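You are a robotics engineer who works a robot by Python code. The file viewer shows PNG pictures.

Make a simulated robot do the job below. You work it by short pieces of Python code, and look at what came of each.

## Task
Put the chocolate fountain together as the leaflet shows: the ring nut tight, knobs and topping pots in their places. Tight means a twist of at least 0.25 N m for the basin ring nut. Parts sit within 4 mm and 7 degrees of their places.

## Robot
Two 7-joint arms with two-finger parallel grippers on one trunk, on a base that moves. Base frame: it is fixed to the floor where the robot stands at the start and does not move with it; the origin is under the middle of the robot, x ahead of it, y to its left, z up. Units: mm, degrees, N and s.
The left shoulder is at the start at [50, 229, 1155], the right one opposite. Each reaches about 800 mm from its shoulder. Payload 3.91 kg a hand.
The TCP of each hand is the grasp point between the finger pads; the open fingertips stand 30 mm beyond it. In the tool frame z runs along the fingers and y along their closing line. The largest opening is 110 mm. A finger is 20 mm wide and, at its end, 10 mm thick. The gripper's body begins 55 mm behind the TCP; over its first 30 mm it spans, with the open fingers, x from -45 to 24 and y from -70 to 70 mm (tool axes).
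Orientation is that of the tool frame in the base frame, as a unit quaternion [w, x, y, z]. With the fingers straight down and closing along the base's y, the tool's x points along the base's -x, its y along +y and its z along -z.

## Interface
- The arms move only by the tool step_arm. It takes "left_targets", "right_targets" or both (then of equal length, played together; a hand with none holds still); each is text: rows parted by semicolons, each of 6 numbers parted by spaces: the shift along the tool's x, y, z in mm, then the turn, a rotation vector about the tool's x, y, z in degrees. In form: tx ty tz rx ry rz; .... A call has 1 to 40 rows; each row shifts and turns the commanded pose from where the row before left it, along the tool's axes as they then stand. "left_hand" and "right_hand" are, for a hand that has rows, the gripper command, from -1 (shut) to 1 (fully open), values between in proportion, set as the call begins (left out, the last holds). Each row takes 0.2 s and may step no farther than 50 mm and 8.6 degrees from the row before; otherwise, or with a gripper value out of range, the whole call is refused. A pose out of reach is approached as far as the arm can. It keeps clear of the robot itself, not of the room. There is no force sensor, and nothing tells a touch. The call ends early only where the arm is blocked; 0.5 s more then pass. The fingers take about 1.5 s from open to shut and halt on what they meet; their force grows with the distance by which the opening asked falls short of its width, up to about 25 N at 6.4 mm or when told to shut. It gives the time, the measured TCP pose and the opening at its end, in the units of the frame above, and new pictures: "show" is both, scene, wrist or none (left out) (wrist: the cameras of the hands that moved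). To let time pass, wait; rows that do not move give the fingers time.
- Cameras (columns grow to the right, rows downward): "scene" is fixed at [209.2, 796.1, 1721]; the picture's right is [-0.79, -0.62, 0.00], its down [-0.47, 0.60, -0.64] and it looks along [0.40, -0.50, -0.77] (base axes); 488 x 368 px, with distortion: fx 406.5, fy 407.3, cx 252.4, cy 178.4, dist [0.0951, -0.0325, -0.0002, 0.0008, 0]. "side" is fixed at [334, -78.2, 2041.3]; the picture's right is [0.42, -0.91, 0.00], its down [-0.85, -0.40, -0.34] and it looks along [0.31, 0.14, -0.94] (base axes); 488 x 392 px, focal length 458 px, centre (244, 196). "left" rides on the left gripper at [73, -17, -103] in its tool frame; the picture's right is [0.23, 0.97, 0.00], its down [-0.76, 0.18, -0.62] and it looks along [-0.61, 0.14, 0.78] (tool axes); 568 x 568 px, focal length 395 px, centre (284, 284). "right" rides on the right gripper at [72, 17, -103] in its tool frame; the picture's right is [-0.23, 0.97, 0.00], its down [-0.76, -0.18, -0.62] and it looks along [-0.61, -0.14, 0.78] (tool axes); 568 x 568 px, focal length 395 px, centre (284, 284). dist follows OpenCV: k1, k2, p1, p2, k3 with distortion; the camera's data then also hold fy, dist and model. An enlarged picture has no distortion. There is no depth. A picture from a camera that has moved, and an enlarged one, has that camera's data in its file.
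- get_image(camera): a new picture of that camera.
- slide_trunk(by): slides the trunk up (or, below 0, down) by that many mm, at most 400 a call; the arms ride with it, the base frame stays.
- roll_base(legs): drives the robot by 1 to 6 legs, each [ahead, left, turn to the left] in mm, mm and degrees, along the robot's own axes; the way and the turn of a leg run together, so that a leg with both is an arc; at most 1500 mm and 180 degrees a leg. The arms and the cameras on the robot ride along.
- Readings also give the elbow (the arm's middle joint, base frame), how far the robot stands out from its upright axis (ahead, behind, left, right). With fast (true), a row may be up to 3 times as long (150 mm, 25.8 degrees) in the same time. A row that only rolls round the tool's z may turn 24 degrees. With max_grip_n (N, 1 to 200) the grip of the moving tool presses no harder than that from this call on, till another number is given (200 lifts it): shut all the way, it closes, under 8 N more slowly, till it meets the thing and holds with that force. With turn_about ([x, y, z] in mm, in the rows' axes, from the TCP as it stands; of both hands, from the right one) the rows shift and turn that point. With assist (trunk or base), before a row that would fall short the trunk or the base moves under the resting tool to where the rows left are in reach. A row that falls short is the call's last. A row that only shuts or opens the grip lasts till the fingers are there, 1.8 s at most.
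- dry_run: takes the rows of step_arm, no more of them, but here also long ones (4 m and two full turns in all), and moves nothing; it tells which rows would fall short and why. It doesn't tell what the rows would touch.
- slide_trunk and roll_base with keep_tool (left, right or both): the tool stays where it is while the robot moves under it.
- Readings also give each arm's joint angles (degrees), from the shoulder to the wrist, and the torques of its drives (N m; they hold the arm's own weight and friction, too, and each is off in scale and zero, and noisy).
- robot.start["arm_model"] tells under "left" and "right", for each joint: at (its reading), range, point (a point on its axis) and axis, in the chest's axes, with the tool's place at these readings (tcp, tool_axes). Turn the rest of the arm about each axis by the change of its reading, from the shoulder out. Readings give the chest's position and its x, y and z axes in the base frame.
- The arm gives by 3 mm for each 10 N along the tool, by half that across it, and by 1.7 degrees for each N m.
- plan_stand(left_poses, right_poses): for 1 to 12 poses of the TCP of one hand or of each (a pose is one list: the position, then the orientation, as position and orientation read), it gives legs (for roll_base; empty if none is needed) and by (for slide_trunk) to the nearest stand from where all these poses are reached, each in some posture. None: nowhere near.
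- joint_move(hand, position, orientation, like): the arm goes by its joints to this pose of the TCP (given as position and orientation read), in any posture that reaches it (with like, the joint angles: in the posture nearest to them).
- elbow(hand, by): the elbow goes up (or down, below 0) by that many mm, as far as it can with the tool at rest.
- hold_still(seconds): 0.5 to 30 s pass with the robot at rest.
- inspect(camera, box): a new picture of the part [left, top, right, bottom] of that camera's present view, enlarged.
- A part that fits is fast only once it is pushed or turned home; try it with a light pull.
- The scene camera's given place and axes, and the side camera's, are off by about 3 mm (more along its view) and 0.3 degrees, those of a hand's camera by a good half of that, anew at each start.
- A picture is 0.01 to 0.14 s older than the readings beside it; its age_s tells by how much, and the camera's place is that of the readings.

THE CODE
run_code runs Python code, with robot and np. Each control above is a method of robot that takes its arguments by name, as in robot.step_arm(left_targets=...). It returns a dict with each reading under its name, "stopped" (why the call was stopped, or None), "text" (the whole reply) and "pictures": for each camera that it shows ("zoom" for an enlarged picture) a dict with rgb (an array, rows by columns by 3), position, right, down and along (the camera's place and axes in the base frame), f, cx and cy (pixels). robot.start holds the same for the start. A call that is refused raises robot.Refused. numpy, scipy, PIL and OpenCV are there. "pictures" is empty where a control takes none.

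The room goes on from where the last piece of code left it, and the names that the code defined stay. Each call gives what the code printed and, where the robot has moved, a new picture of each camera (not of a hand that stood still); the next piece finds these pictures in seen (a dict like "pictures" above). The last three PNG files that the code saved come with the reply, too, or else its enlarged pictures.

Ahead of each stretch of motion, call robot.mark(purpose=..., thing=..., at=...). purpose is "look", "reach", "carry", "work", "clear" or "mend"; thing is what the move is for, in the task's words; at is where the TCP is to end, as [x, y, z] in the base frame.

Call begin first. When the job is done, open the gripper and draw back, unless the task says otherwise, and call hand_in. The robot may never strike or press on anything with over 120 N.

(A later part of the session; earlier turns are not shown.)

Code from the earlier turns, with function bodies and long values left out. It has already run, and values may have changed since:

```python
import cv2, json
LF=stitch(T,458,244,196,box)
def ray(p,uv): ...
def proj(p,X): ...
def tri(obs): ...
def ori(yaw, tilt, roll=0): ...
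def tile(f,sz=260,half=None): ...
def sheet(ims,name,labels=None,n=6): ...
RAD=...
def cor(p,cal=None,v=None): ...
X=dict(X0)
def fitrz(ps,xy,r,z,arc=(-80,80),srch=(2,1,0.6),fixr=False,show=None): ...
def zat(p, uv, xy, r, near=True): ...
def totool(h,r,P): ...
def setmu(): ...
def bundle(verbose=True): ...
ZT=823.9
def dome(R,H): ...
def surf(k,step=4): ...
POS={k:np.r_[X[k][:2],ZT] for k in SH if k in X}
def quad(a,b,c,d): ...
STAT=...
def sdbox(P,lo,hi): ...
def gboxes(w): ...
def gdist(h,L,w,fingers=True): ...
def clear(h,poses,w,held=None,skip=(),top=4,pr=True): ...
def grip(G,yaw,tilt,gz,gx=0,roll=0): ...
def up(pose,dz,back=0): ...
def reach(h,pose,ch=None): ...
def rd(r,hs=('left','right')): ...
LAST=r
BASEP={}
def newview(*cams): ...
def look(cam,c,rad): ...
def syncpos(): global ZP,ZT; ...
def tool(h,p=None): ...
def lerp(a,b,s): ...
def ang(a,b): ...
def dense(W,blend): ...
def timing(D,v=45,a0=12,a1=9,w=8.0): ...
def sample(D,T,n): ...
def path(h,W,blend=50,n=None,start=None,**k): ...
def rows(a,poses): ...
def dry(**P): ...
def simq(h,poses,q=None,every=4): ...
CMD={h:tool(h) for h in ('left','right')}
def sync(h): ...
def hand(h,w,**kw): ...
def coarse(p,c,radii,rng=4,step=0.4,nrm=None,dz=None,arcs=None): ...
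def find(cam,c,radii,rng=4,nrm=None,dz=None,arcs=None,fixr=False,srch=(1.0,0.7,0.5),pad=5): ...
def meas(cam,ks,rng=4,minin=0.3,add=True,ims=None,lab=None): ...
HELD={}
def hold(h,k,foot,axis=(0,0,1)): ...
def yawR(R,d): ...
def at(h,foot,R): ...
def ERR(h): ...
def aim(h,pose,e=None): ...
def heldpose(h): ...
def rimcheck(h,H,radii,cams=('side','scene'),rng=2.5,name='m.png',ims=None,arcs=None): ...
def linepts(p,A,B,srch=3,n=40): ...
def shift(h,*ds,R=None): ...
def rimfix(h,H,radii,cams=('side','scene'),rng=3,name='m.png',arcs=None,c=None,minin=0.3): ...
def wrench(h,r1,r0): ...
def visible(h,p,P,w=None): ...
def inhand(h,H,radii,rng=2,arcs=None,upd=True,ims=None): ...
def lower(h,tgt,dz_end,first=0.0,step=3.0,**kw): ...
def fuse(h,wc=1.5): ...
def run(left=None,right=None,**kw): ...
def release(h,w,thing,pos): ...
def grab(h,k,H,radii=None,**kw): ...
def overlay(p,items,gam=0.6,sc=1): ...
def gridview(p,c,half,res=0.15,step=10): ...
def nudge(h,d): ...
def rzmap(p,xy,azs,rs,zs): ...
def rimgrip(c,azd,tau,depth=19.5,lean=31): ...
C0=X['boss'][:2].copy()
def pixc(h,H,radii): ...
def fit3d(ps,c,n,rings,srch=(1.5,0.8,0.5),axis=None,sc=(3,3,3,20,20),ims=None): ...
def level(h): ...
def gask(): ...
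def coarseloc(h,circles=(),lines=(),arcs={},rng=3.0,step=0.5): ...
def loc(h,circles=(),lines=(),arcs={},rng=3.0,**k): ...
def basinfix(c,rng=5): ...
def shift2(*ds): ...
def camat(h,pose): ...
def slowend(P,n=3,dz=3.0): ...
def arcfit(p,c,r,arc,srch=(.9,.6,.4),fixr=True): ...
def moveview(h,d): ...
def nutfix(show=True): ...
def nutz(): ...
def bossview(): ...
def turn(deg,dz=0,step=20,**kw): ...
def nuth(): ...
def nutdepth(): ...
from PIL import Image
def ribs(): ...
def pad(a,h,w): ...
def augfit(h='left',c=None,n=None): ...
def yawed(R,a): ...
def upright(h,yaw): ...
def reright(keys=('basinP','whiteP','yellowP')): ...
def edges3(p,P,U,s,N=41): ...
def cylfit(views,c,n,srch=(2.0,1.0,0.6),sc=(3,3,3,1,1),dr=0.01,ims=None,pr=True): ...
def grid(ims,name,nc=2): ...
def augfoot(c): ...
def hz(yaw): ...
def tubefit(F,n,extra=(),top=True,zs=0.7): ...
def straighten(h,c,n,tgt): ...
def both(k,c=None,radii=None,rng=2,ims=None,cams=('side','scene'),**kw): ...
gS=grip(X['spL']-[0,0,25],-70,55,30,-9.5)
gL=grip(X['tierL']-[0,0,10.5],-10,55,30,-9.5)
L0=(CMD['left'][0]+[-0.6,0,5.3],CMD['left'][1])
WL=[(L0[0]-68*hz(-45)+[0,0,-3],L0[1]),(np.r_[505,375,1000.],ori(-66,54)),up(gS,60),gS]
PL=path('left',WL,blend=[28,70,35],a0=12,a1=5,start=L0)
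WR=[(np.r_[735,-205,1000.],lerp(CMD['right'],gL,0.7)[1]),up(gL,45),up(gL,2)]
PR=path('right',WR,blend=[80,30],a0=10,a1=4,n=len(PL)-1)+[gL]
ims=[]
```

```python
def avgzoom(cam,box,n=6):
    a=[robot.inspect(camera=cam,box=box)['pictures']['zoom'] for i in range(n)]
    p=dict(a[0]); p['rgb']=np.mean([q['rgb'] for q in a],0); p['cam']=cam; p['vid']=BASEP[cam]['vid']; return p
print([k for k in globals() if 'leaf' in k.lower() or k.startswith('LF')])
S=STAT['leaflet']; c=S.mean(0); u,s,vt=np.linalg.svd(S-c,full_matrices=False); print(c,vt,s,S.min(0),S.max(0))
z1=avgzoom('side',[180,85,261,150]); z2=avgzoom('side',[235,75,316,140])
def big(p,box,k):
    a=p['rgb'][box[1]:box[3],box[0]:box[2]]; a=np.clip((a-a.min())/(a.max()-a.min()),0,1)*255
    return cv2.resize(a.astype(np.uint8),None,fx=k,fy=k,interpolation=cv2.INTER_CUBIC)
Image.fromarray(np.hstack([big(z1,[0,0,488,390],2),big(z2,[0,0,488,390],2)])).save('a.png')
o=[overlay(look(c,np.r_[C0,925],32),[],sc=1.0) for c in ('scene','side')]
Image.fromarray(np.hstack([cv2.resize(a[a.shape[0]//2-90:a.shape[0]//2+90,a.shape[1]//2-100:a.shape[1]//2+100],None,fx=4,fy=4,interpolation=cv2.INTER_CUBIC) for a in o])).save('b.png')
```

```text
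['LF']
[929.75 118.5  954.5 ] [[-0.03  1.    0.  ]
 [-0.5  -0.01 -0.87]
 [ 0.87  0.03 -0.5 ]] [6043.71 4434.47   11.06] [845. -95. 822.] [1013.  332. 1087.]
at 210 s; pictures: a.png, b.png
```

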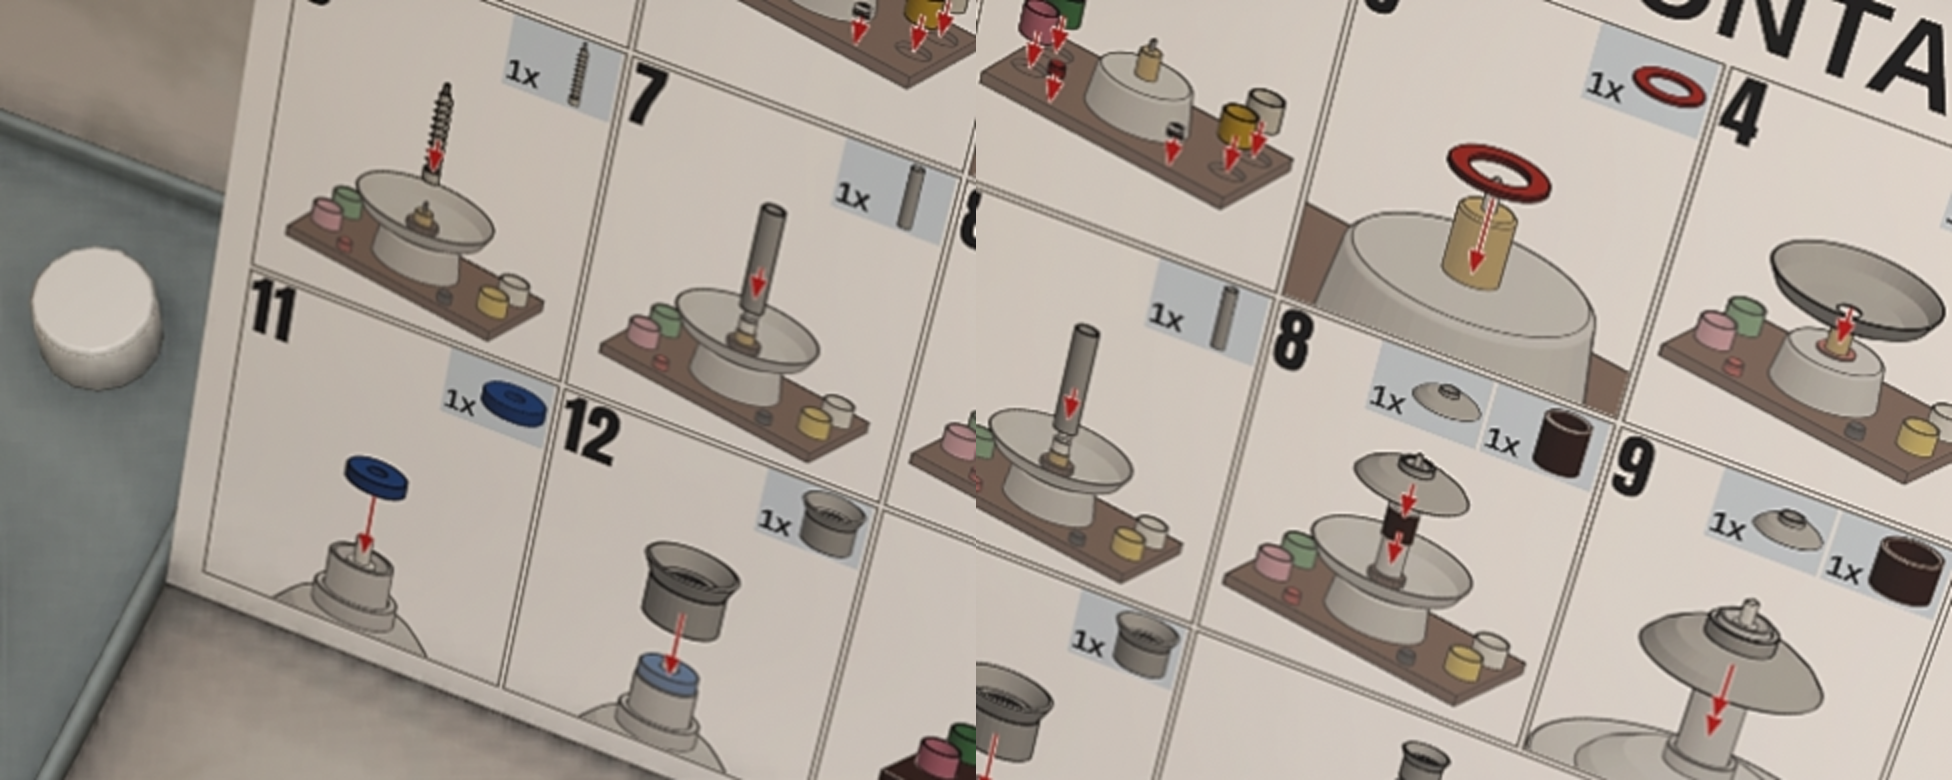

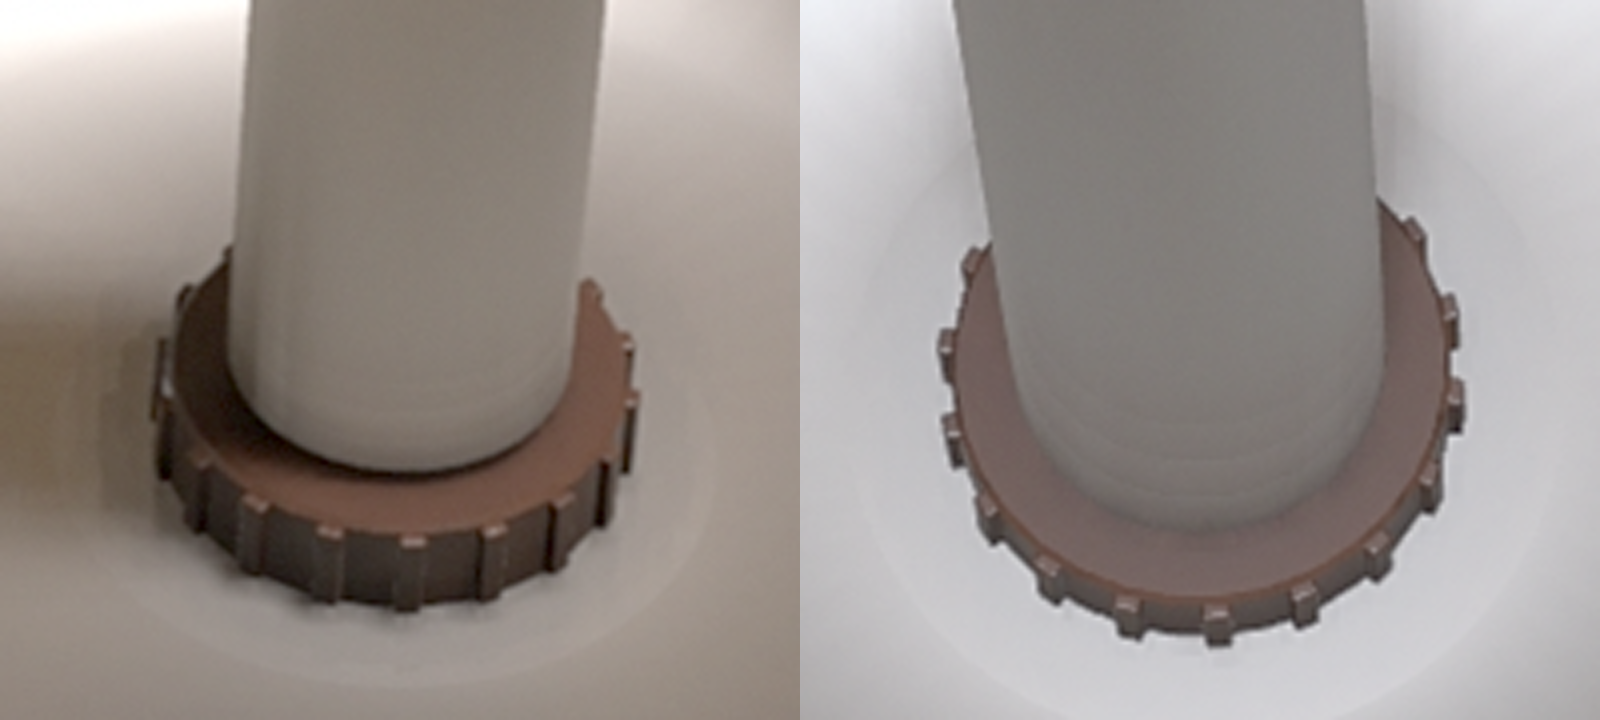

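```python
print(LF)
S=STAT['leaflet']; cL=S.mean(0); u,s,vt=np.linalg.svd(S-cL,full_matrices=False)
ex=-vt[0]*np.sign(vt[0][1]); ey=vt[1]*np.sign(-vt[1][2]); nL=vt[2]
def rect(p,uv,half,k=30):
    q=cor(p); o,d=ray(q,np.array(uv,float)); c=o+d*((cL-o)@nL)/(d@nL)
    g=np.arange(-half,half,1/k); P=c+g[None,:,None]*ex+g[:,None,None]*ey; w=proj(q,P.reshape(-1,3)).reshape(len(g),len(g),2).astype(np.float32)-0.5
    a=cv2.remap(p['rgb'].astype(np.float32),w[...,0],w[...,1],cv2.INTER_LANCZOS4); lo,hi=np.percentile(a,[0.5,99.5]); return (np.clip((a-lo)/(hi-lo),0,1)*255).astype(np.uint8),c
a,c9=rect(z2,((1745-976)/2,625/2),12); b,c11=rect(z1,(360/2,575/2),14,360/14); c_,c8=rect(z2,((1388-976)/2,570/2),12); d,c12=rect(z1,(662/2,695/2),14,360/14)
print(c9,c11,c8)
grid([x[:720,:720] for x in (a,b,c_,d)],'a.png')
```

```text
{'position': array([ 334. ,  -78.2, 2041.3]), 'right': array([ 0.42, -0.91,  0.  ]), 'down': array([-0.85, -0.4 , -0.34]), 'along': array([ 0.31,  0.14, -0.94]), 'f': 2748, 'cx': 276, 'cy': 996, 'age_s': 0.03, 'rgb': array([[[  0,   0,   0],
        [  0,   0,   0],
        [  0,   0,   0],
        ...,
        [  0,   0,   0],
        [  0,   0,   0],
        [  0,   0,   0]],

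       [[  0,   0,   0],
        [  0,   0,   0],
        [  0,   0,   0],
        ...,
        [  0,   0,   0],
        [  0,   0,   0],
        [  0,   0,   0]],

       [[  0,   0,   0],
        [  0,   0,   0],
        [116, 104,  87],
        ...,
        [ 76,  62,  45],
        [ 77,  62,  46],
        [ 76,  62,  46]],

       ...,

       [[  0,   0,   0],
        [  0,   0,   0],
        [ 64,  42,  35],
        ...,
        [101,  93,  83],
        [102,  95,  84],
        [101,  93,  83]],

       [[  0,   0,   0],
        [  0,   0,   0],
        [ 64,  41,  36],
        ...,
        [102,  93,  83],
        [102,  93,  84],
        [102,  93,  84]],

       [[  0,   0,   0],
        [  0,   0,   0],
        [ 65,  42,  37],
        ...,
        [103,  94,  84],
        [103,  93,  84],
        [102,  93,  84]]], shape=(960, 1044, 3), dtype=uint8)}
[931.86  42.21 953.27] [862.54 280.41 848.27] [919.6  122.13 937.12]
at 210 s; pictures: a.png
```

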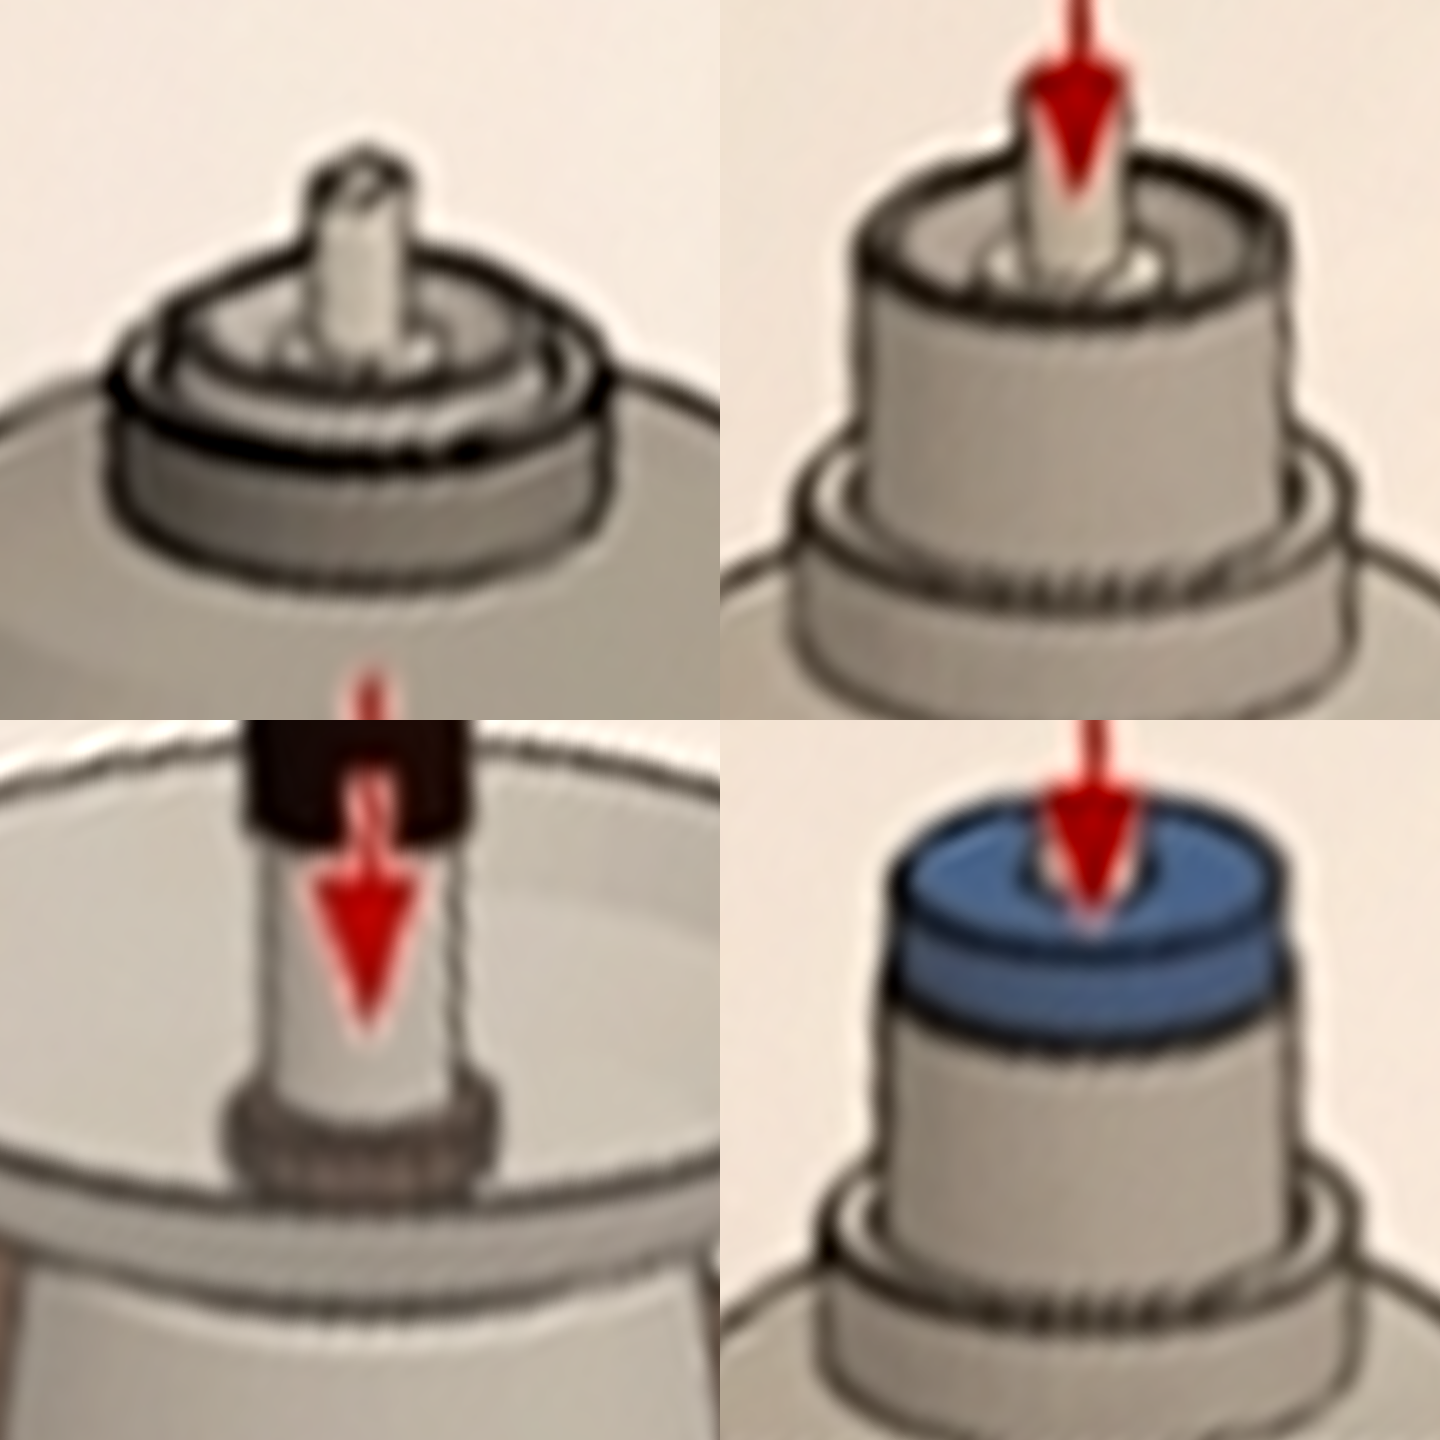

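```python
X['tubeP']=np.r_[640.3,113.05,1122.6]; RAD['tubeP']=[16.65,19.9]; X['augtipP']=np.r_[640.43,112.63,1139.8]; POS['tube']=np.r_[640.2,113.0,927.0]
r=run(left=[CMD['left']],right=[CMD['right']],wl=0,wr=0,max_grip_n=200)
ims=[]
for h,k,H in (('left','spL',54.2),('right','tierL',43.3)):
    f=find(h,X[k],RAD[k],3); print(k,f['c']-X[k],f['r'],f['inl']); ims.append(tile(f,500)); hold(h,k,f['c']-[0,0,H])
sheet(ims,'m.png')
newview('side','scene')
Image.fromarray(np.hstack([pad(overlay(look(c,X['tierL']-[0,0,5],45),[],sc=1.3),740,740) for c in ('right','side')])).save('a.png')
```

```text
left n 1 t 211.5 tcp [489.21 420.88 878.08] -cmd [-0.6   1.51  0.59] [-0.06  0.19 -0.  ] w 47.3 
   q [  88.  103. -107.  129.  -47.   44.  -73.] elb [170.0, 680.7, 1066.3] chest z 1071.1 tq [2.3, 0.87, 4.8, 0.81, 0.76, -0.27, -0.03]
right n 1 t 211.5 tcp [ 834.09 -222.42  881.43] -cmd [1.93 0.56 0.34] [ 0.16 -0.09  0.11] w 50.4 
   q [  81.   55.  -92.   85. -143.   44.   65.] elb [413.7, -324.7, 1039.1] chest z 1071.1 tq [11.49, 2.89, 6.02, 0.16, -0.37, -0.27, 0.15]
spL [-0.25  0.2   0.  ] [20.6  24.39] 0.7375
held ('spL', array([-33.12,  -0.07,  48.2 ]), array([ 0.82,  0.  , -0.57]))
tierL [1.43 0.67 0.  ] [21.23 25.21] 0.7833333333333333
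held ('tierL', array([-36.99,   0.19,  48.55]), array([ 0.82, -0.  , -0.57]))
at 212 s; pictures: scene, right, left, side, m.png, a.png
```

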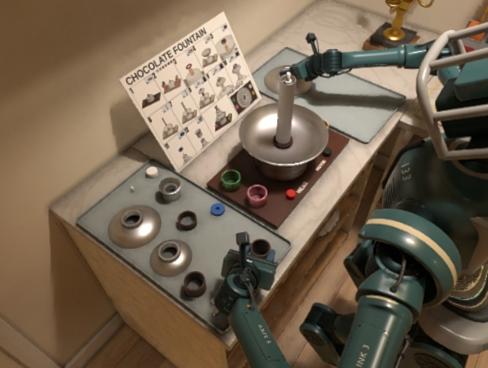

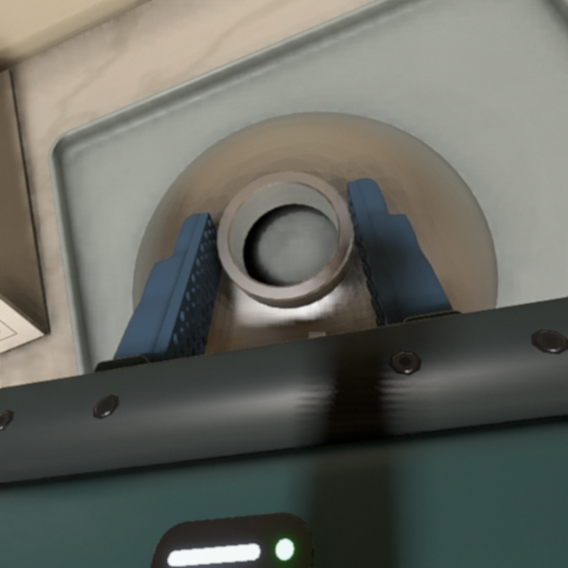

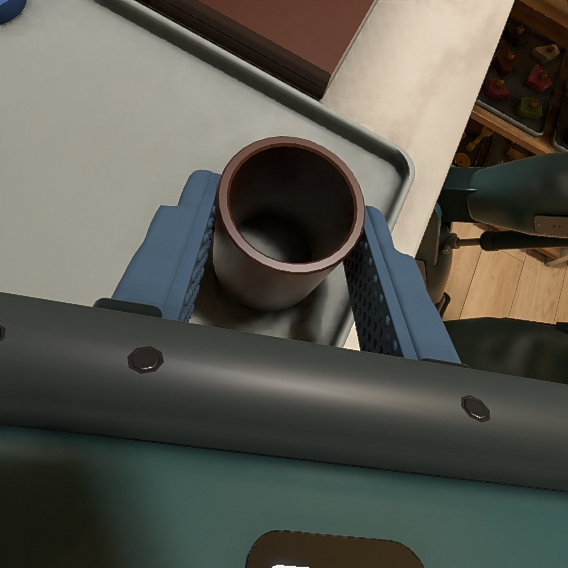

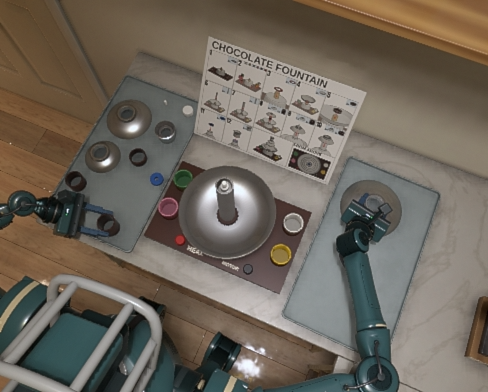

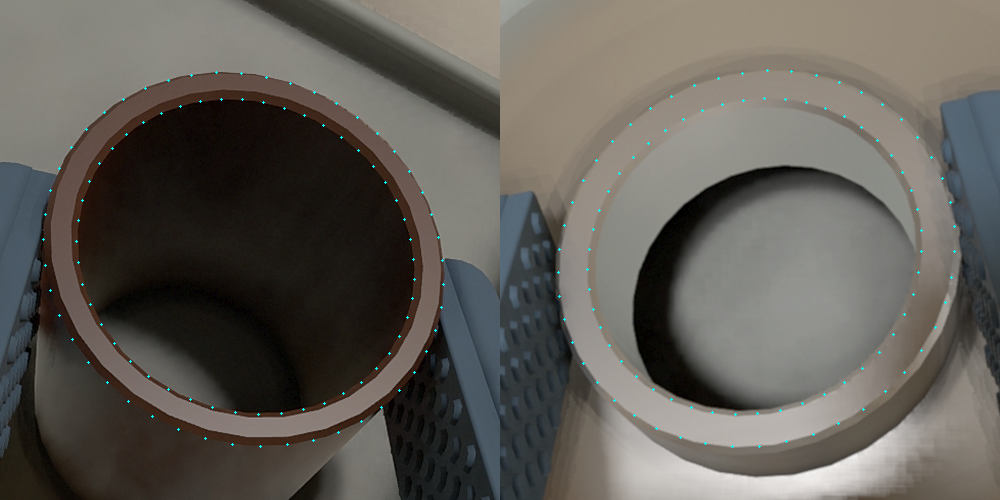

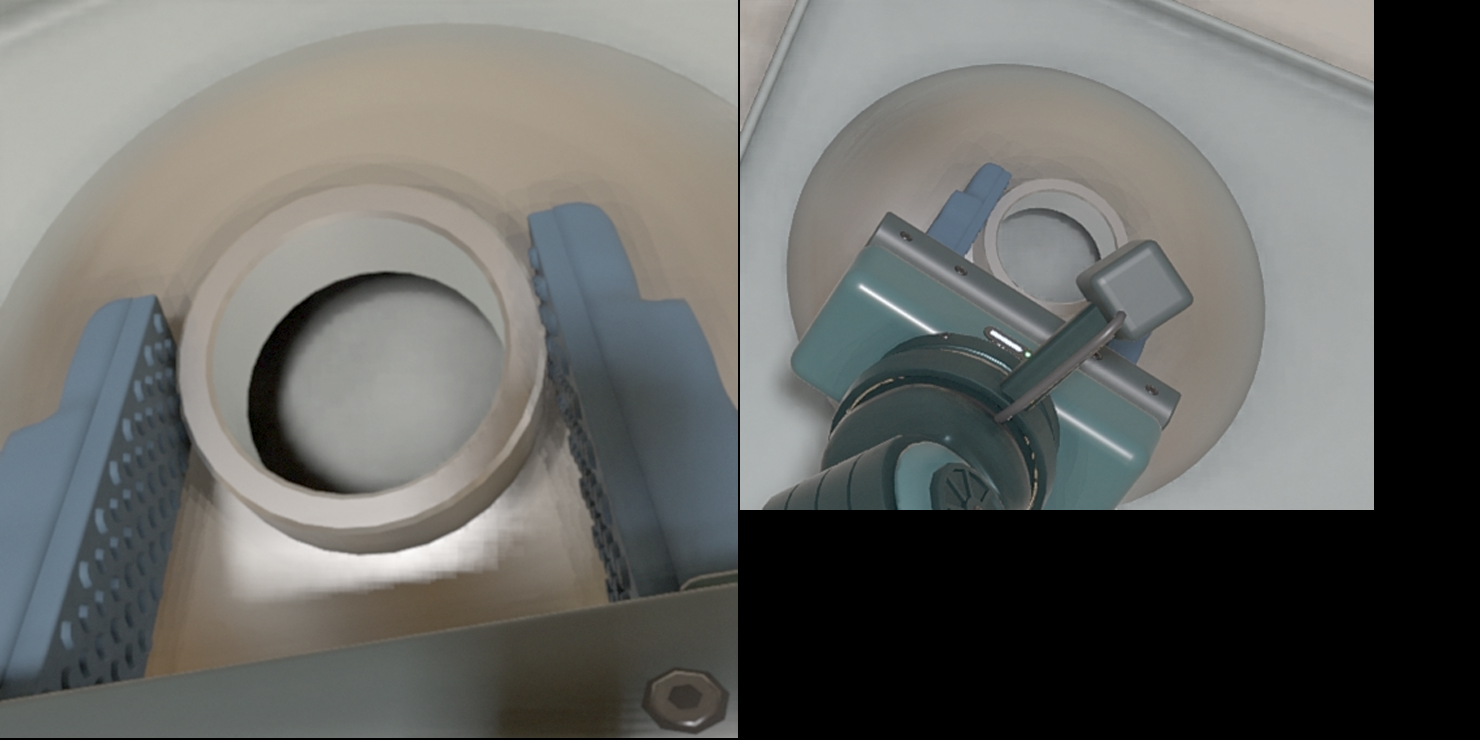

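```python
def ringpose(h,feats,rad,ims=None,H=0,sc=(2,2,2,3,3),srch=(1.0,.6,.4),extra=()):
    F,n=heldpose(h); p=look(h,F+H*n,rad)
    V=[(p,feats)]+list(extra)
    c,nn=cylfit(V,F,n,sc=sc,srch=srch,ims=ims); T=tool(h)
    print('   in tool',(c-T[0])@T[1],nn@T[1],'held',HELD[h][1],HELD[h][2]); return c,nn
F,n=heldpose('right'); p=look('right',F+[0,0,35],36); pw=look('right',F+[0,0,10],95)
print('tier: flat',fitrz([p],F[:2],21.3,866.6,arc=(0,360),srch=(.5,.3)),fitrz([p],F[:2],25.2,866.6,arc=(-90,90),srch=(.5,.3)))
print('bore foot',fitrz([p],F[:2],20.5,850,arc=(120,240),srch=(2,1,.5),fixr=True),'collar foot',fitrz([p],F[:2],26,854.5,arc=(-50,50),srch=(2,1,.5),fixr=True),'rim',fitrz([pw],F[:2],85,ZT,arc=(100,260),srch=(2,1,.5)))
F,n=heldpose('left'); p=look('left',F+[0,0,35],42)
print('spL: flat',fitrz([p],F[:2],21.3,877.5,arc=(0,360),srch=(.4,.3)),fitrz([p],F[:2],23.7,877.5,arc=(-90,90),srch=(.4,.3)),'foot',fitrz([p],F[:2],24.5,ZT+.8,arc=(-60,60),srch=(1,.5),fixr=True))
Rg=CMD['left'][1]; Rh=upright('left',25); CT0=X['tubeP'][:2]
W=[up(CMD['left'],60),at('left',[535,300,1090],yawed(Rg,12)),at('left',np.r_[CT0,1185],Rh),at('left',np.r_[CT0,1131],Rh)]
P=path('left',W,blend=[40,110,45],v=45,a0=10,a1=7)
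P=P+[at('left',np.r_[CT0,z],Rh) for z in (1128.5,1127)]
print(len(P)); clear('left',P[:-5],48,held=HELD['left'],top=6); dry(left=P); q=simq('left',P)
print([np.round(p[0]+p[1]@HELD['left'][1]) for p in P])
```

```text
tier: flat (np.float64(21.28), np.float64(866.37), 0.02) (np.float64(25.16), np.float64(866.53), 0.05)
bore foot (np.float64(20.5), np.float64(848.8), 0.03) collar foot (np.float64(26.0), np.float64(853.31), 0.04) rim (np.float64(83.44), np.float64(827.72), 0.22)
spL: flat (np.float64(21.25), np.float64(878.45), 0.04) (np.float64(23.6), np.float64(878.41), 0.04) foot (np.float64(24.5), np.float64(824.5), 0.06)
20
  clear left auger 26.7 held@14; tray 36.4 @0; tube 40.3 held@12; cross 55.9 motor@0; spM 61.7 motor@0; plate 70.5 held@0
every row is in reach
    0 [  89.  104. -106.  129.  -48.   44.  -72.] elb [ 168.  680. 1067.] 
    4 [ 97. 102. -88. 135. -51.  52. -43.] elb [ 180.  682. 1067.] 
    8 [111.  74. -72. 130. -65.  60.   7.] elb [ 317.  667. 1114.] 
    12 [122.  40. -76. 110. -82.  64.  33.] elb [ 433.  560. 1206.] 
    16 [121.  32. -81. 107. -91.  60.  42.] elb [ 457.  520. 1214.] 
    19 [120.  32. -82. 108. -92.  60.  43.] elb [ 458.  522. 1210.] 
[array([497., 400., 830.]), array([497., 400., 847.]), array([498., 398., 872.]), array([501., 389., 905.]), array([508., 371., 942.]), array([515., 353., 980.]), array([ 522.,  334., 1018.]), array([ 533.,  311., 1052.]), array([ 546.,  284., 1082.]), array([ 561.,  254., 1108.]), array([ 579.,  222., 1129.]), array([ 598.,  189., 1147.]), array([ 614.,  160., 1161.]), array([ 628.,  135., 1172.]), array([ 638.,  116., 1165.]), array([ 640.,  113., 1148.]), array([ 640.,  113., 1136.]), array([ 640.,  113., 1131.]), array([ 640.,  113., 1128.]), array([ 640.,  113., 1127.])]
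at 212 s; pictures: scene, side, 1388_zoom.png, 1389_zoom.png, 1390_zoom.png
```

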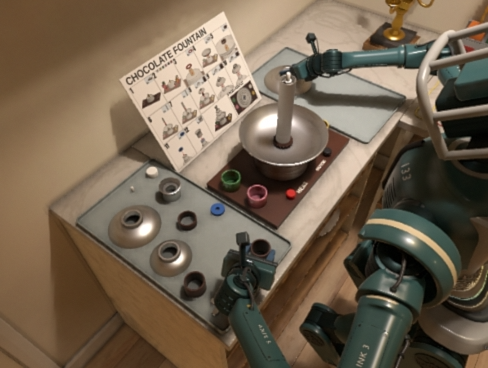

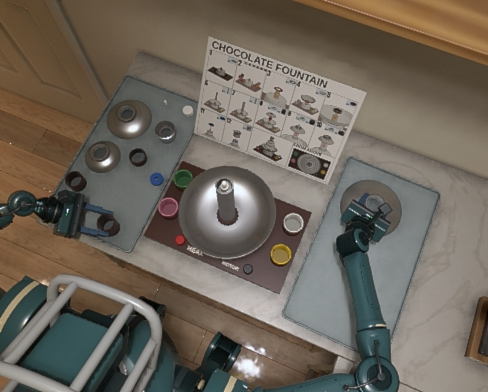

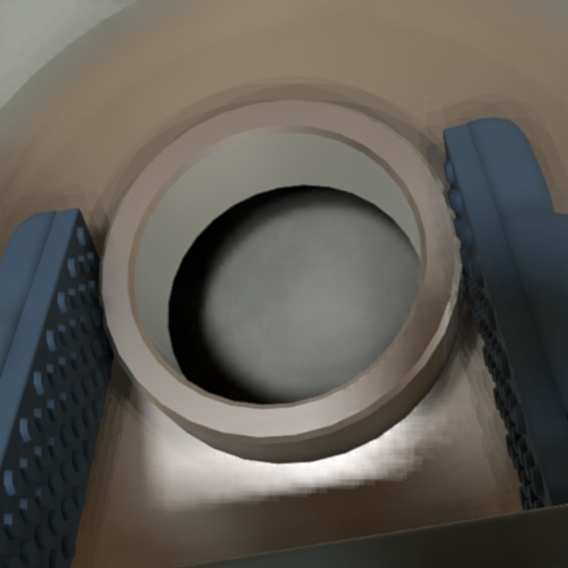

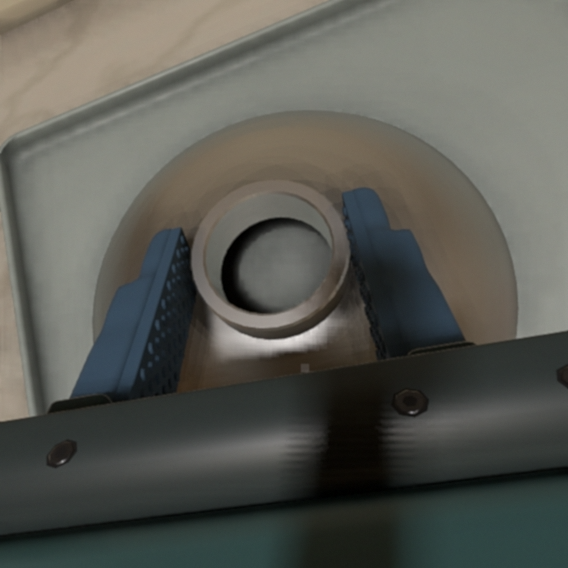

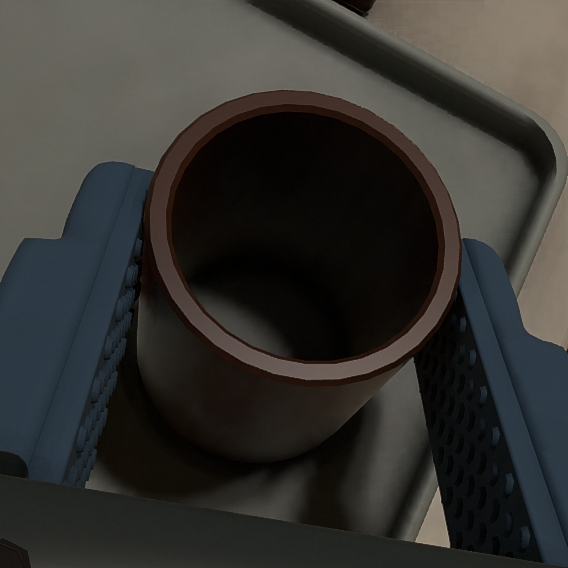

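```python
robot.mark(purpose='carry',thing='tall spacer',at=at('left',np.r_[C0,923],Rh)[0].round(0).tolist())
run(left=P)
newview('side','scene')
F,n=heldpose('left'); print('foot by hand pose',F,np.degrees(n[:2]))
o=[]
for cam in ('side','scene','left'):
    p=look(cam,F+[0,0,25],45)
    im=overlay(p,[(F,24.5),(F+55*n,21.25),(X['tubeP'],20)],sc=640/p['rgb'].shape[0]); o.append(pad(im,640,860))
grid(o,'a.png')
```

```text
left n 20 t 215.7 tcp [ 623.64  128.28 1182.07] -cmd [-2.27  0.67  0.29] [-0.34  0.13 -0.36] w 47.3 
   q [120.  32. -82. 108. -92.  59.  42.] elb [453.8, 522.0, 1209.5] chest z 1071.6 tq [9.95, 0.51, 5.36, -3.54, -0.64, -0.75, -0.01]
foot by hand pose [ 637.82  113.3  1127.34] [0.13 0.34]
at 216 s; pictures: scene, left, side, a.png
```

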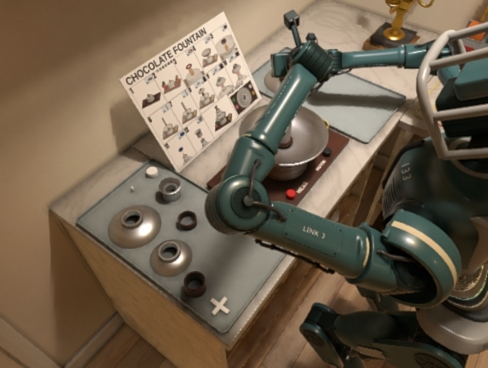

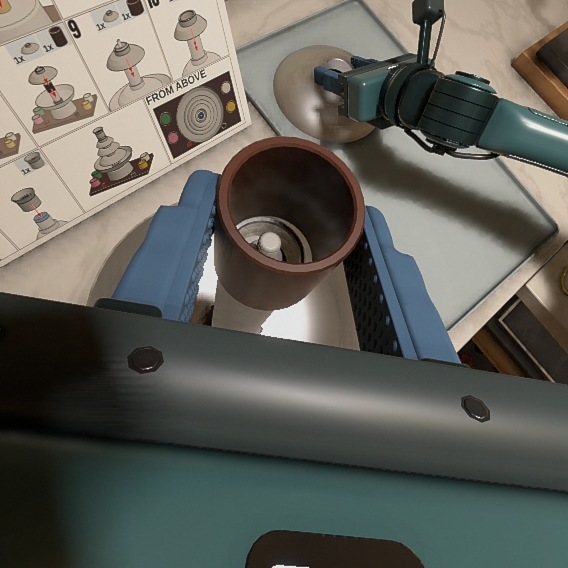

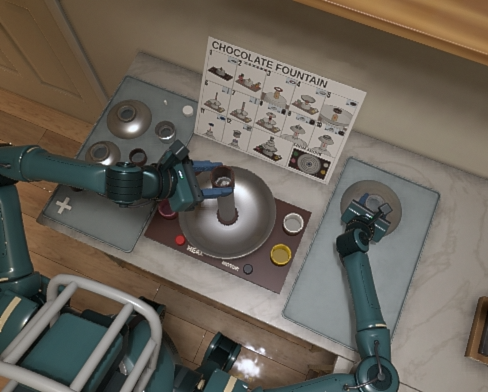

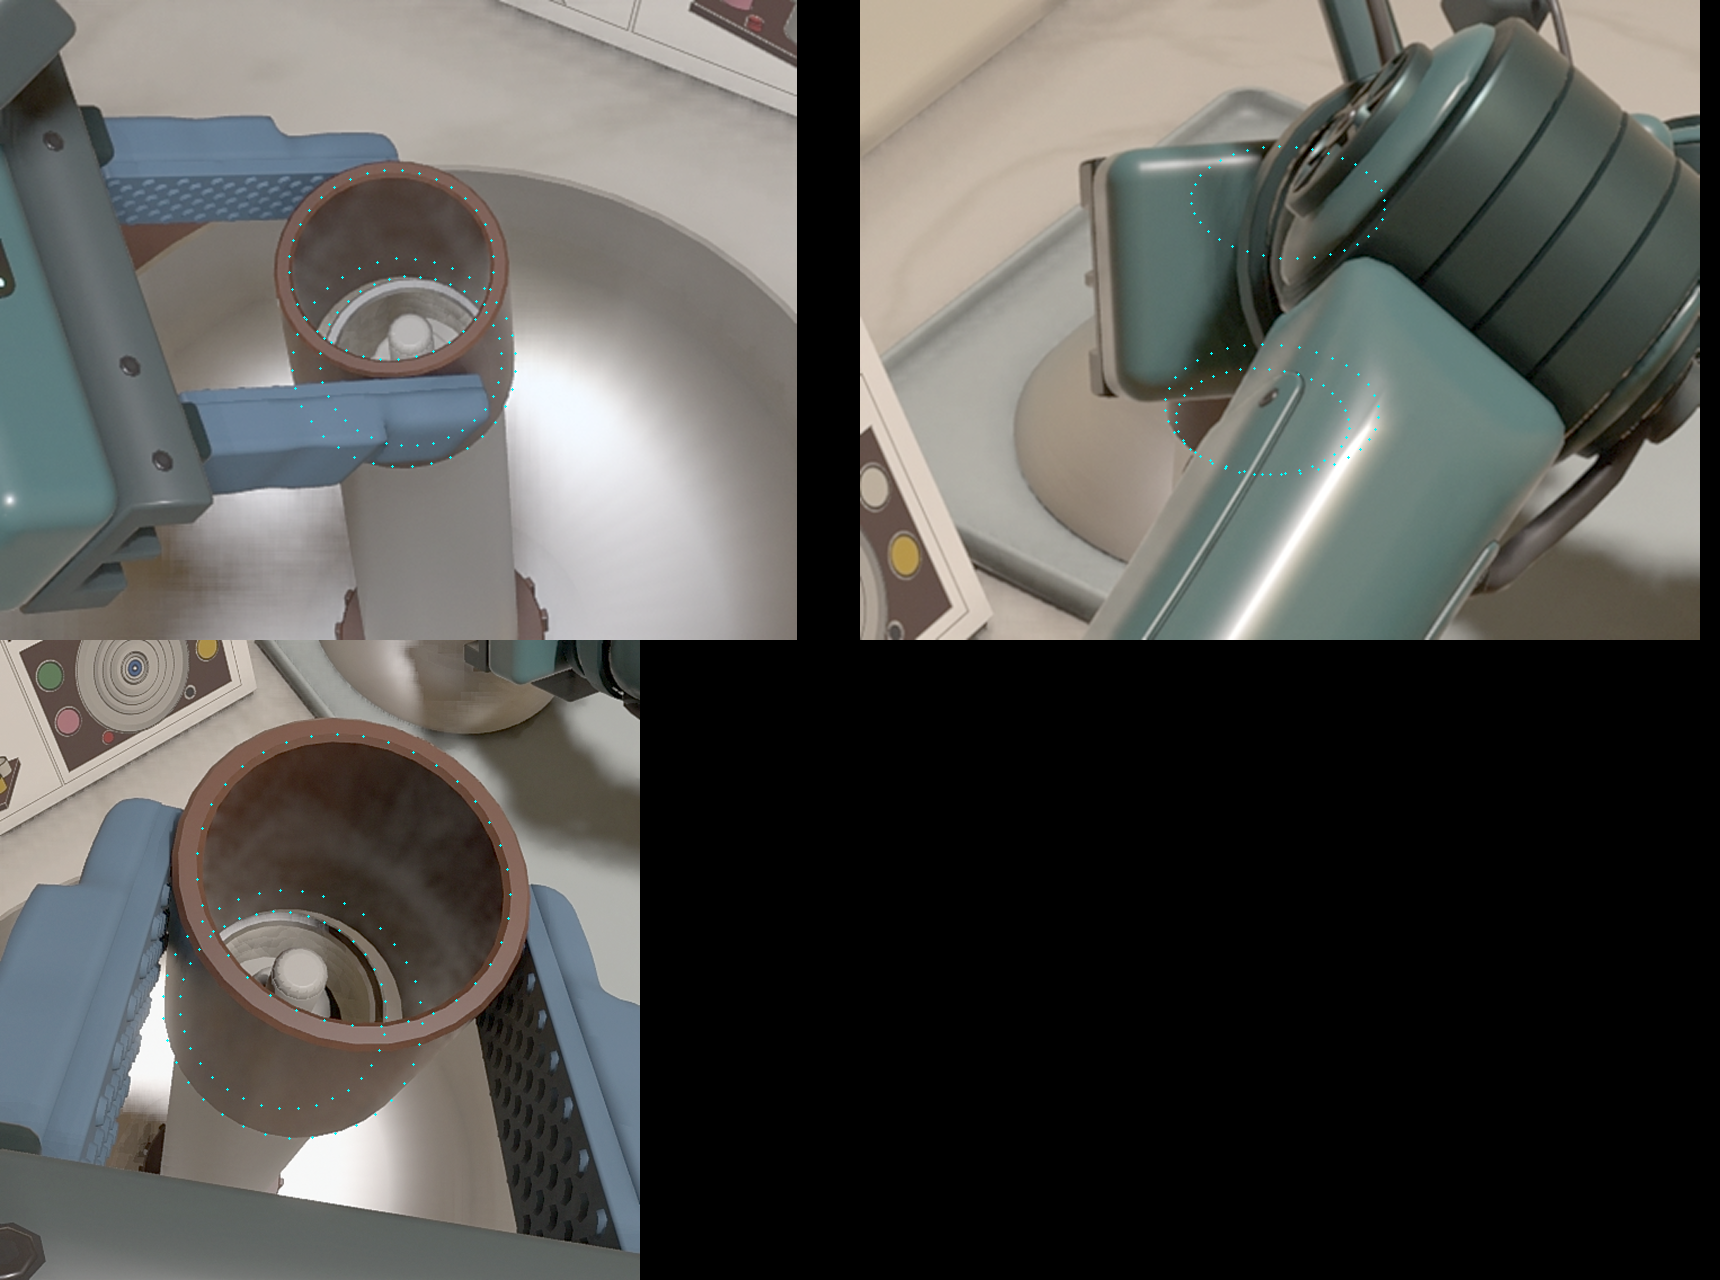

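```python
def tipfix(h,ims=None,rng=4):
    f=find(h,X['augtipP']-[0,0,0.8],[4.85],rng,pad=14); d=X['augtipP']-[0,0,0.8]-f['c']; print('   tip: view moved',d,'r',f['r'],'%.2f'%f['inl'])
    if ims is not None: ims.append(pad(tile(f,600),600,800))
    moveview(h,d); v=X['augtipP']-cor(BASEP[h])['position']; return v/np.linalg.norm(v)
def hoverfit(h,H,fh,fs,rad=42,tip=True,cams=('side',),tsc=3):
    """the held part's foot and axis, by the hand camera fixed on the auger's tip, and by the fixed cameras"""
    ims=[]; dr=tipfix(h,ims) if tip else None
    F,n=heldpose(h); c,nn=cylfit([(look(h,F+H*0.8*n,rad),fh)],F,n,sc=(2,2,2,tsc,tsc),srch=(1.0,.6,.4),ims=ims); T=tool(h)
    print('   in tool moved',(c-T[0])@T[1]-HELD[h][1],'tilt',np.degrees((nn-n)[:2]))
    HELD[h]=(HELD[h][0],(c-T[0])@T[1],nn@T[1]); top=c+H*nn
    for cam in cams:
        ps=look(cam,c+H*0.6*nn,rad); c2,n2=cylfit([(ps,fs)],c,nn,sc=(3,3,.3,.05,.05),srch=(1.5,.8,.5),ims=ims); t2=c2+H*n2; v=t2-ps['position']; v/=np.linalg.norm(v)
        if tip:
            x=np.linalg.lstsq(np.r_[np.c_[dr,-v]/0.25,[[1/1.5,0]]],np.r_[(t2-top)/0.25,0],rcond=None)[0]; e=t2+x[1]*v-top-x[0]*dr
            print('   along the tip ray %.2f'%x[0],'left over',e); moveview(h,x[0]*dr+e/2)
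        else: moveview(h,t2-top)
    grid(ims,'a.png'); F,n=heldpose(h); print('  foot',F,'tilt',np.degrees(n[:2]),'err',ERR(h)); return F,n
def spf(H): return ([('ring',21.25,H,(-80,80)),('ring',20.5,H-0.8,(110,250)),('ring',24.5,H-0.8,(110,250)),('ring',24.5,1.0,(-55,55)),('ring',20.5,1.0,(135,225))],
                    [('ring',21.25,H,(-70,70)),('ring',20.5,H-0.8,(110,250)),('ring',24.5,H-0.8,(110,250)),('ring',20.5,1.0,(135,225))])
F,n=hoverfit('left',55,*spf(55))
```

```text
tip: view moved [-0.28  0.11  0.  ] r [4.9] 0.88
   cyl [ 637.56  113.49 1126.85] tilt [ 0.3 -0.3] dr -0.00 sd [0.13 0.12 0.21 0.13 0.18] | 33/-0.20/0.20 35/-0.04/0.04 35/0.02/0.04 28/0.07/0.07 23/0.04/0.04
   in tool moved [-0.42 -0.07  0.25] tilt [ 0.17 -0.63]
   cyl [ 637.26  113.88 1126.86] tilt [ 0.31 -0.29] dr 0.00 sd [0.13 0.12 0.3  0.05 0.05] | 19/0.04/0.29 30/-0.03/0.08 30/0.01/0.10 13/0.28/0.28
   along the tip ray -0.59 left over [-0.32  0.1  -0.09]
  foot [ 637.28  113.74 1127.34] tilt [ 0.3 -0.3] err [-2.83  1.03  0.78]
at 216 s; pictures: a.png
```

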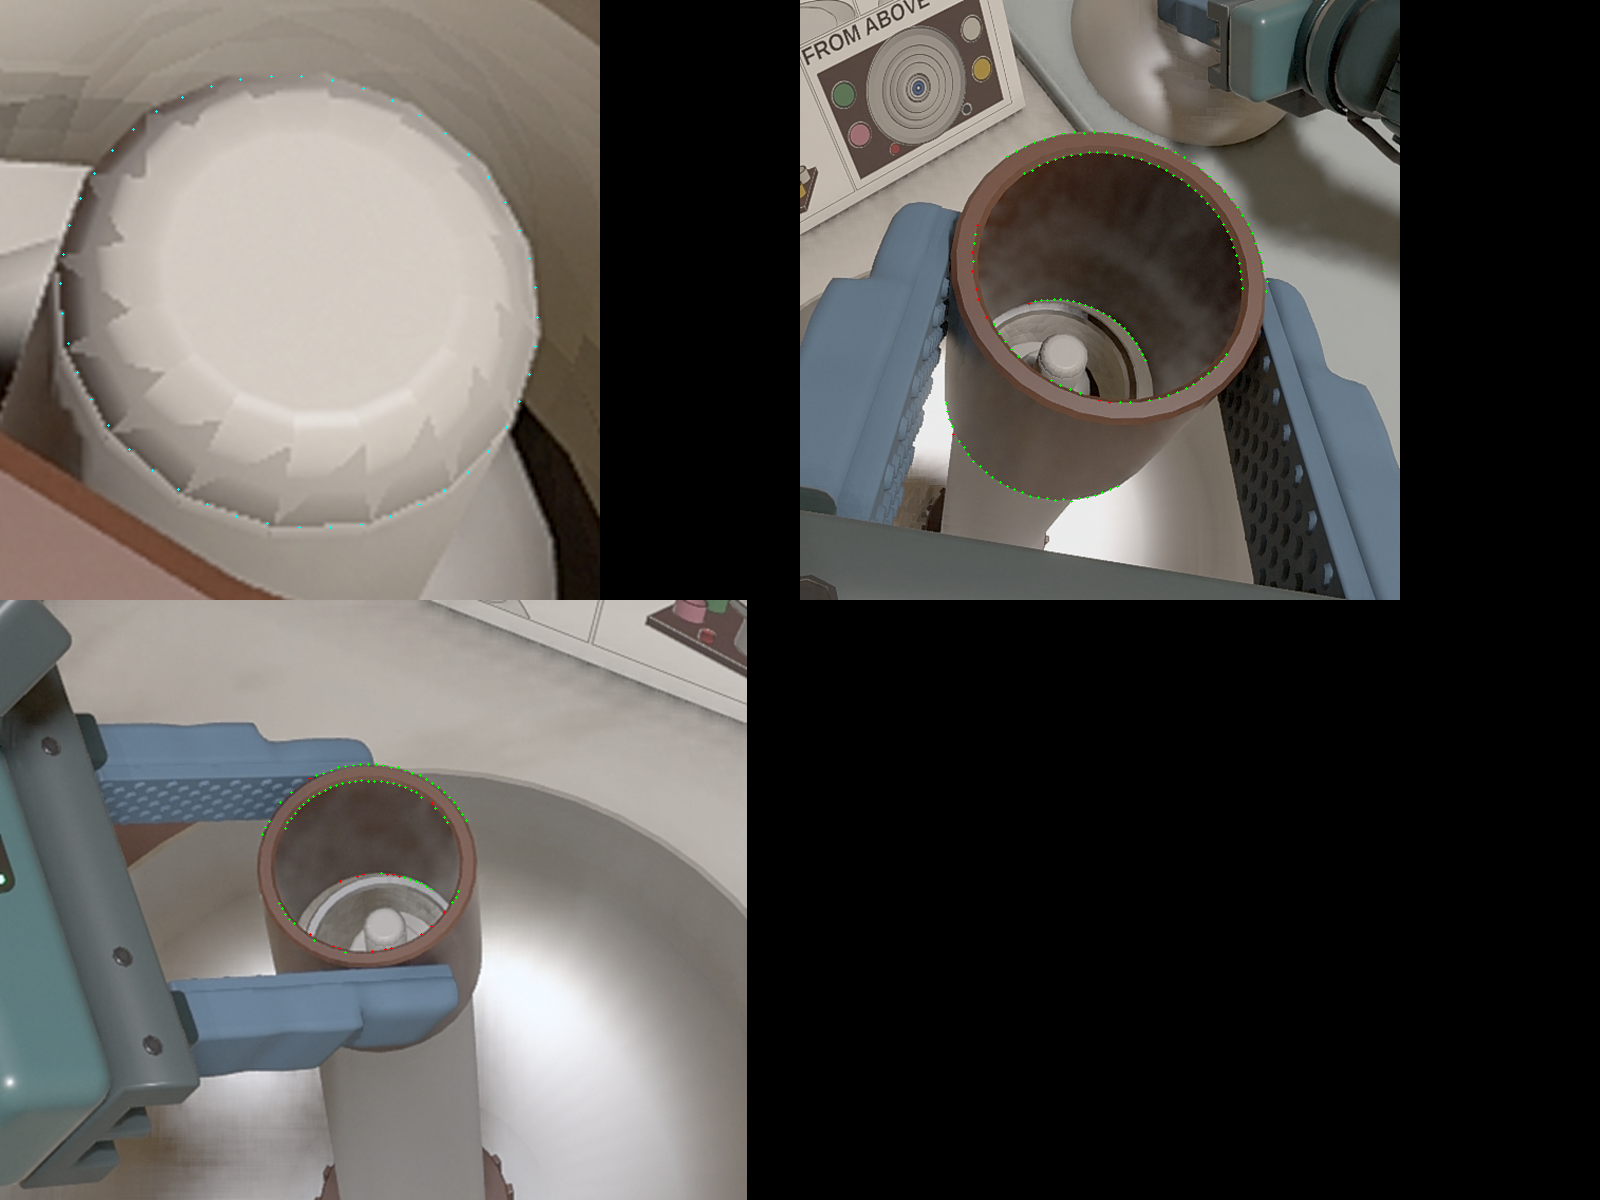

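```python
def enter(h,F,n,tgt,depth=14,lev=1.0):
    g=straighten(h,F,n*lev+np.r_[0,0,1-lev],np.r_[tgt[:2],F[2]]); gap=F[2]-tgt[2]; r0=LAST
    zs=[0.3,max(gap-2.5,0.6),gap,gap+2.5]; s=3.0
    while zs[-1]<gap+depth-2: zs.append(min(zs[-1]+s,gap+depth)); s+=1
    P=[up(g,-z) for z in zs]
    if np.linalg.norm(g[0]-CMD[h][0])>2: P=[lerp(CMD[h],g,0.7)]+P[1:]
    run(**{h:P}); print('  force',wrench(h,LAST,r0)); newview('side','scene'); return r0
rS=enter('left',F,n,X['tubeP'])
F,n=hoverfit('left',55,spf(55)[0][:4],spf(55)[1][:3])
```

```text
left n 7 t 217.4 tcp [ 626.23  128.09 1163.53] -cmd [-2.41  0.89  0.63] [-0.03 -0.12 -0.43] w 47.3 
   q [118.  33. -83. 110. -95.  58.  44.] elb [464.5, 523.4, 1202.3] chest z 1071.7 tq [9.45, 0.55, 5.07, -4.34, -1.08, -0.72, -0.1]
  force [-3.35  1.02  0.09]
   tip: view moved [ 0.27 -0.78  0.  ] r [4.88] 0.91
   cyl [ 641.3   112.34 1108.35] tilt [-0.3  -0.34] dr 0.00 sd [0.16 0.14 0.21 0.18 0.24] | 34/-0.09/0.15 35/-0.02/0.05 35/0.03/0.03 27/0.03/0.06
   in tool moved [-0.02 -0.02  0.14] tilt [-0.06 -0.03]
   cyl [ 641.25  113.24 1108.32] tilt [-0.29 -0.33] dr -0.00 sd [0.14 0.12 0.3  0.05 0.05] | 29/0.32/0.33 24/0.04/0.10 31/0.03/0.07
   along the tip ray -1.39 left over [-0.18  0.1  -0.04]
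  foot [ 640.91  112.92 1109.59] tilt [-0.3  -0.34] err [-2.53  0.68  1.87]
at 217 s; pictures: scene, left, side, a.png
```

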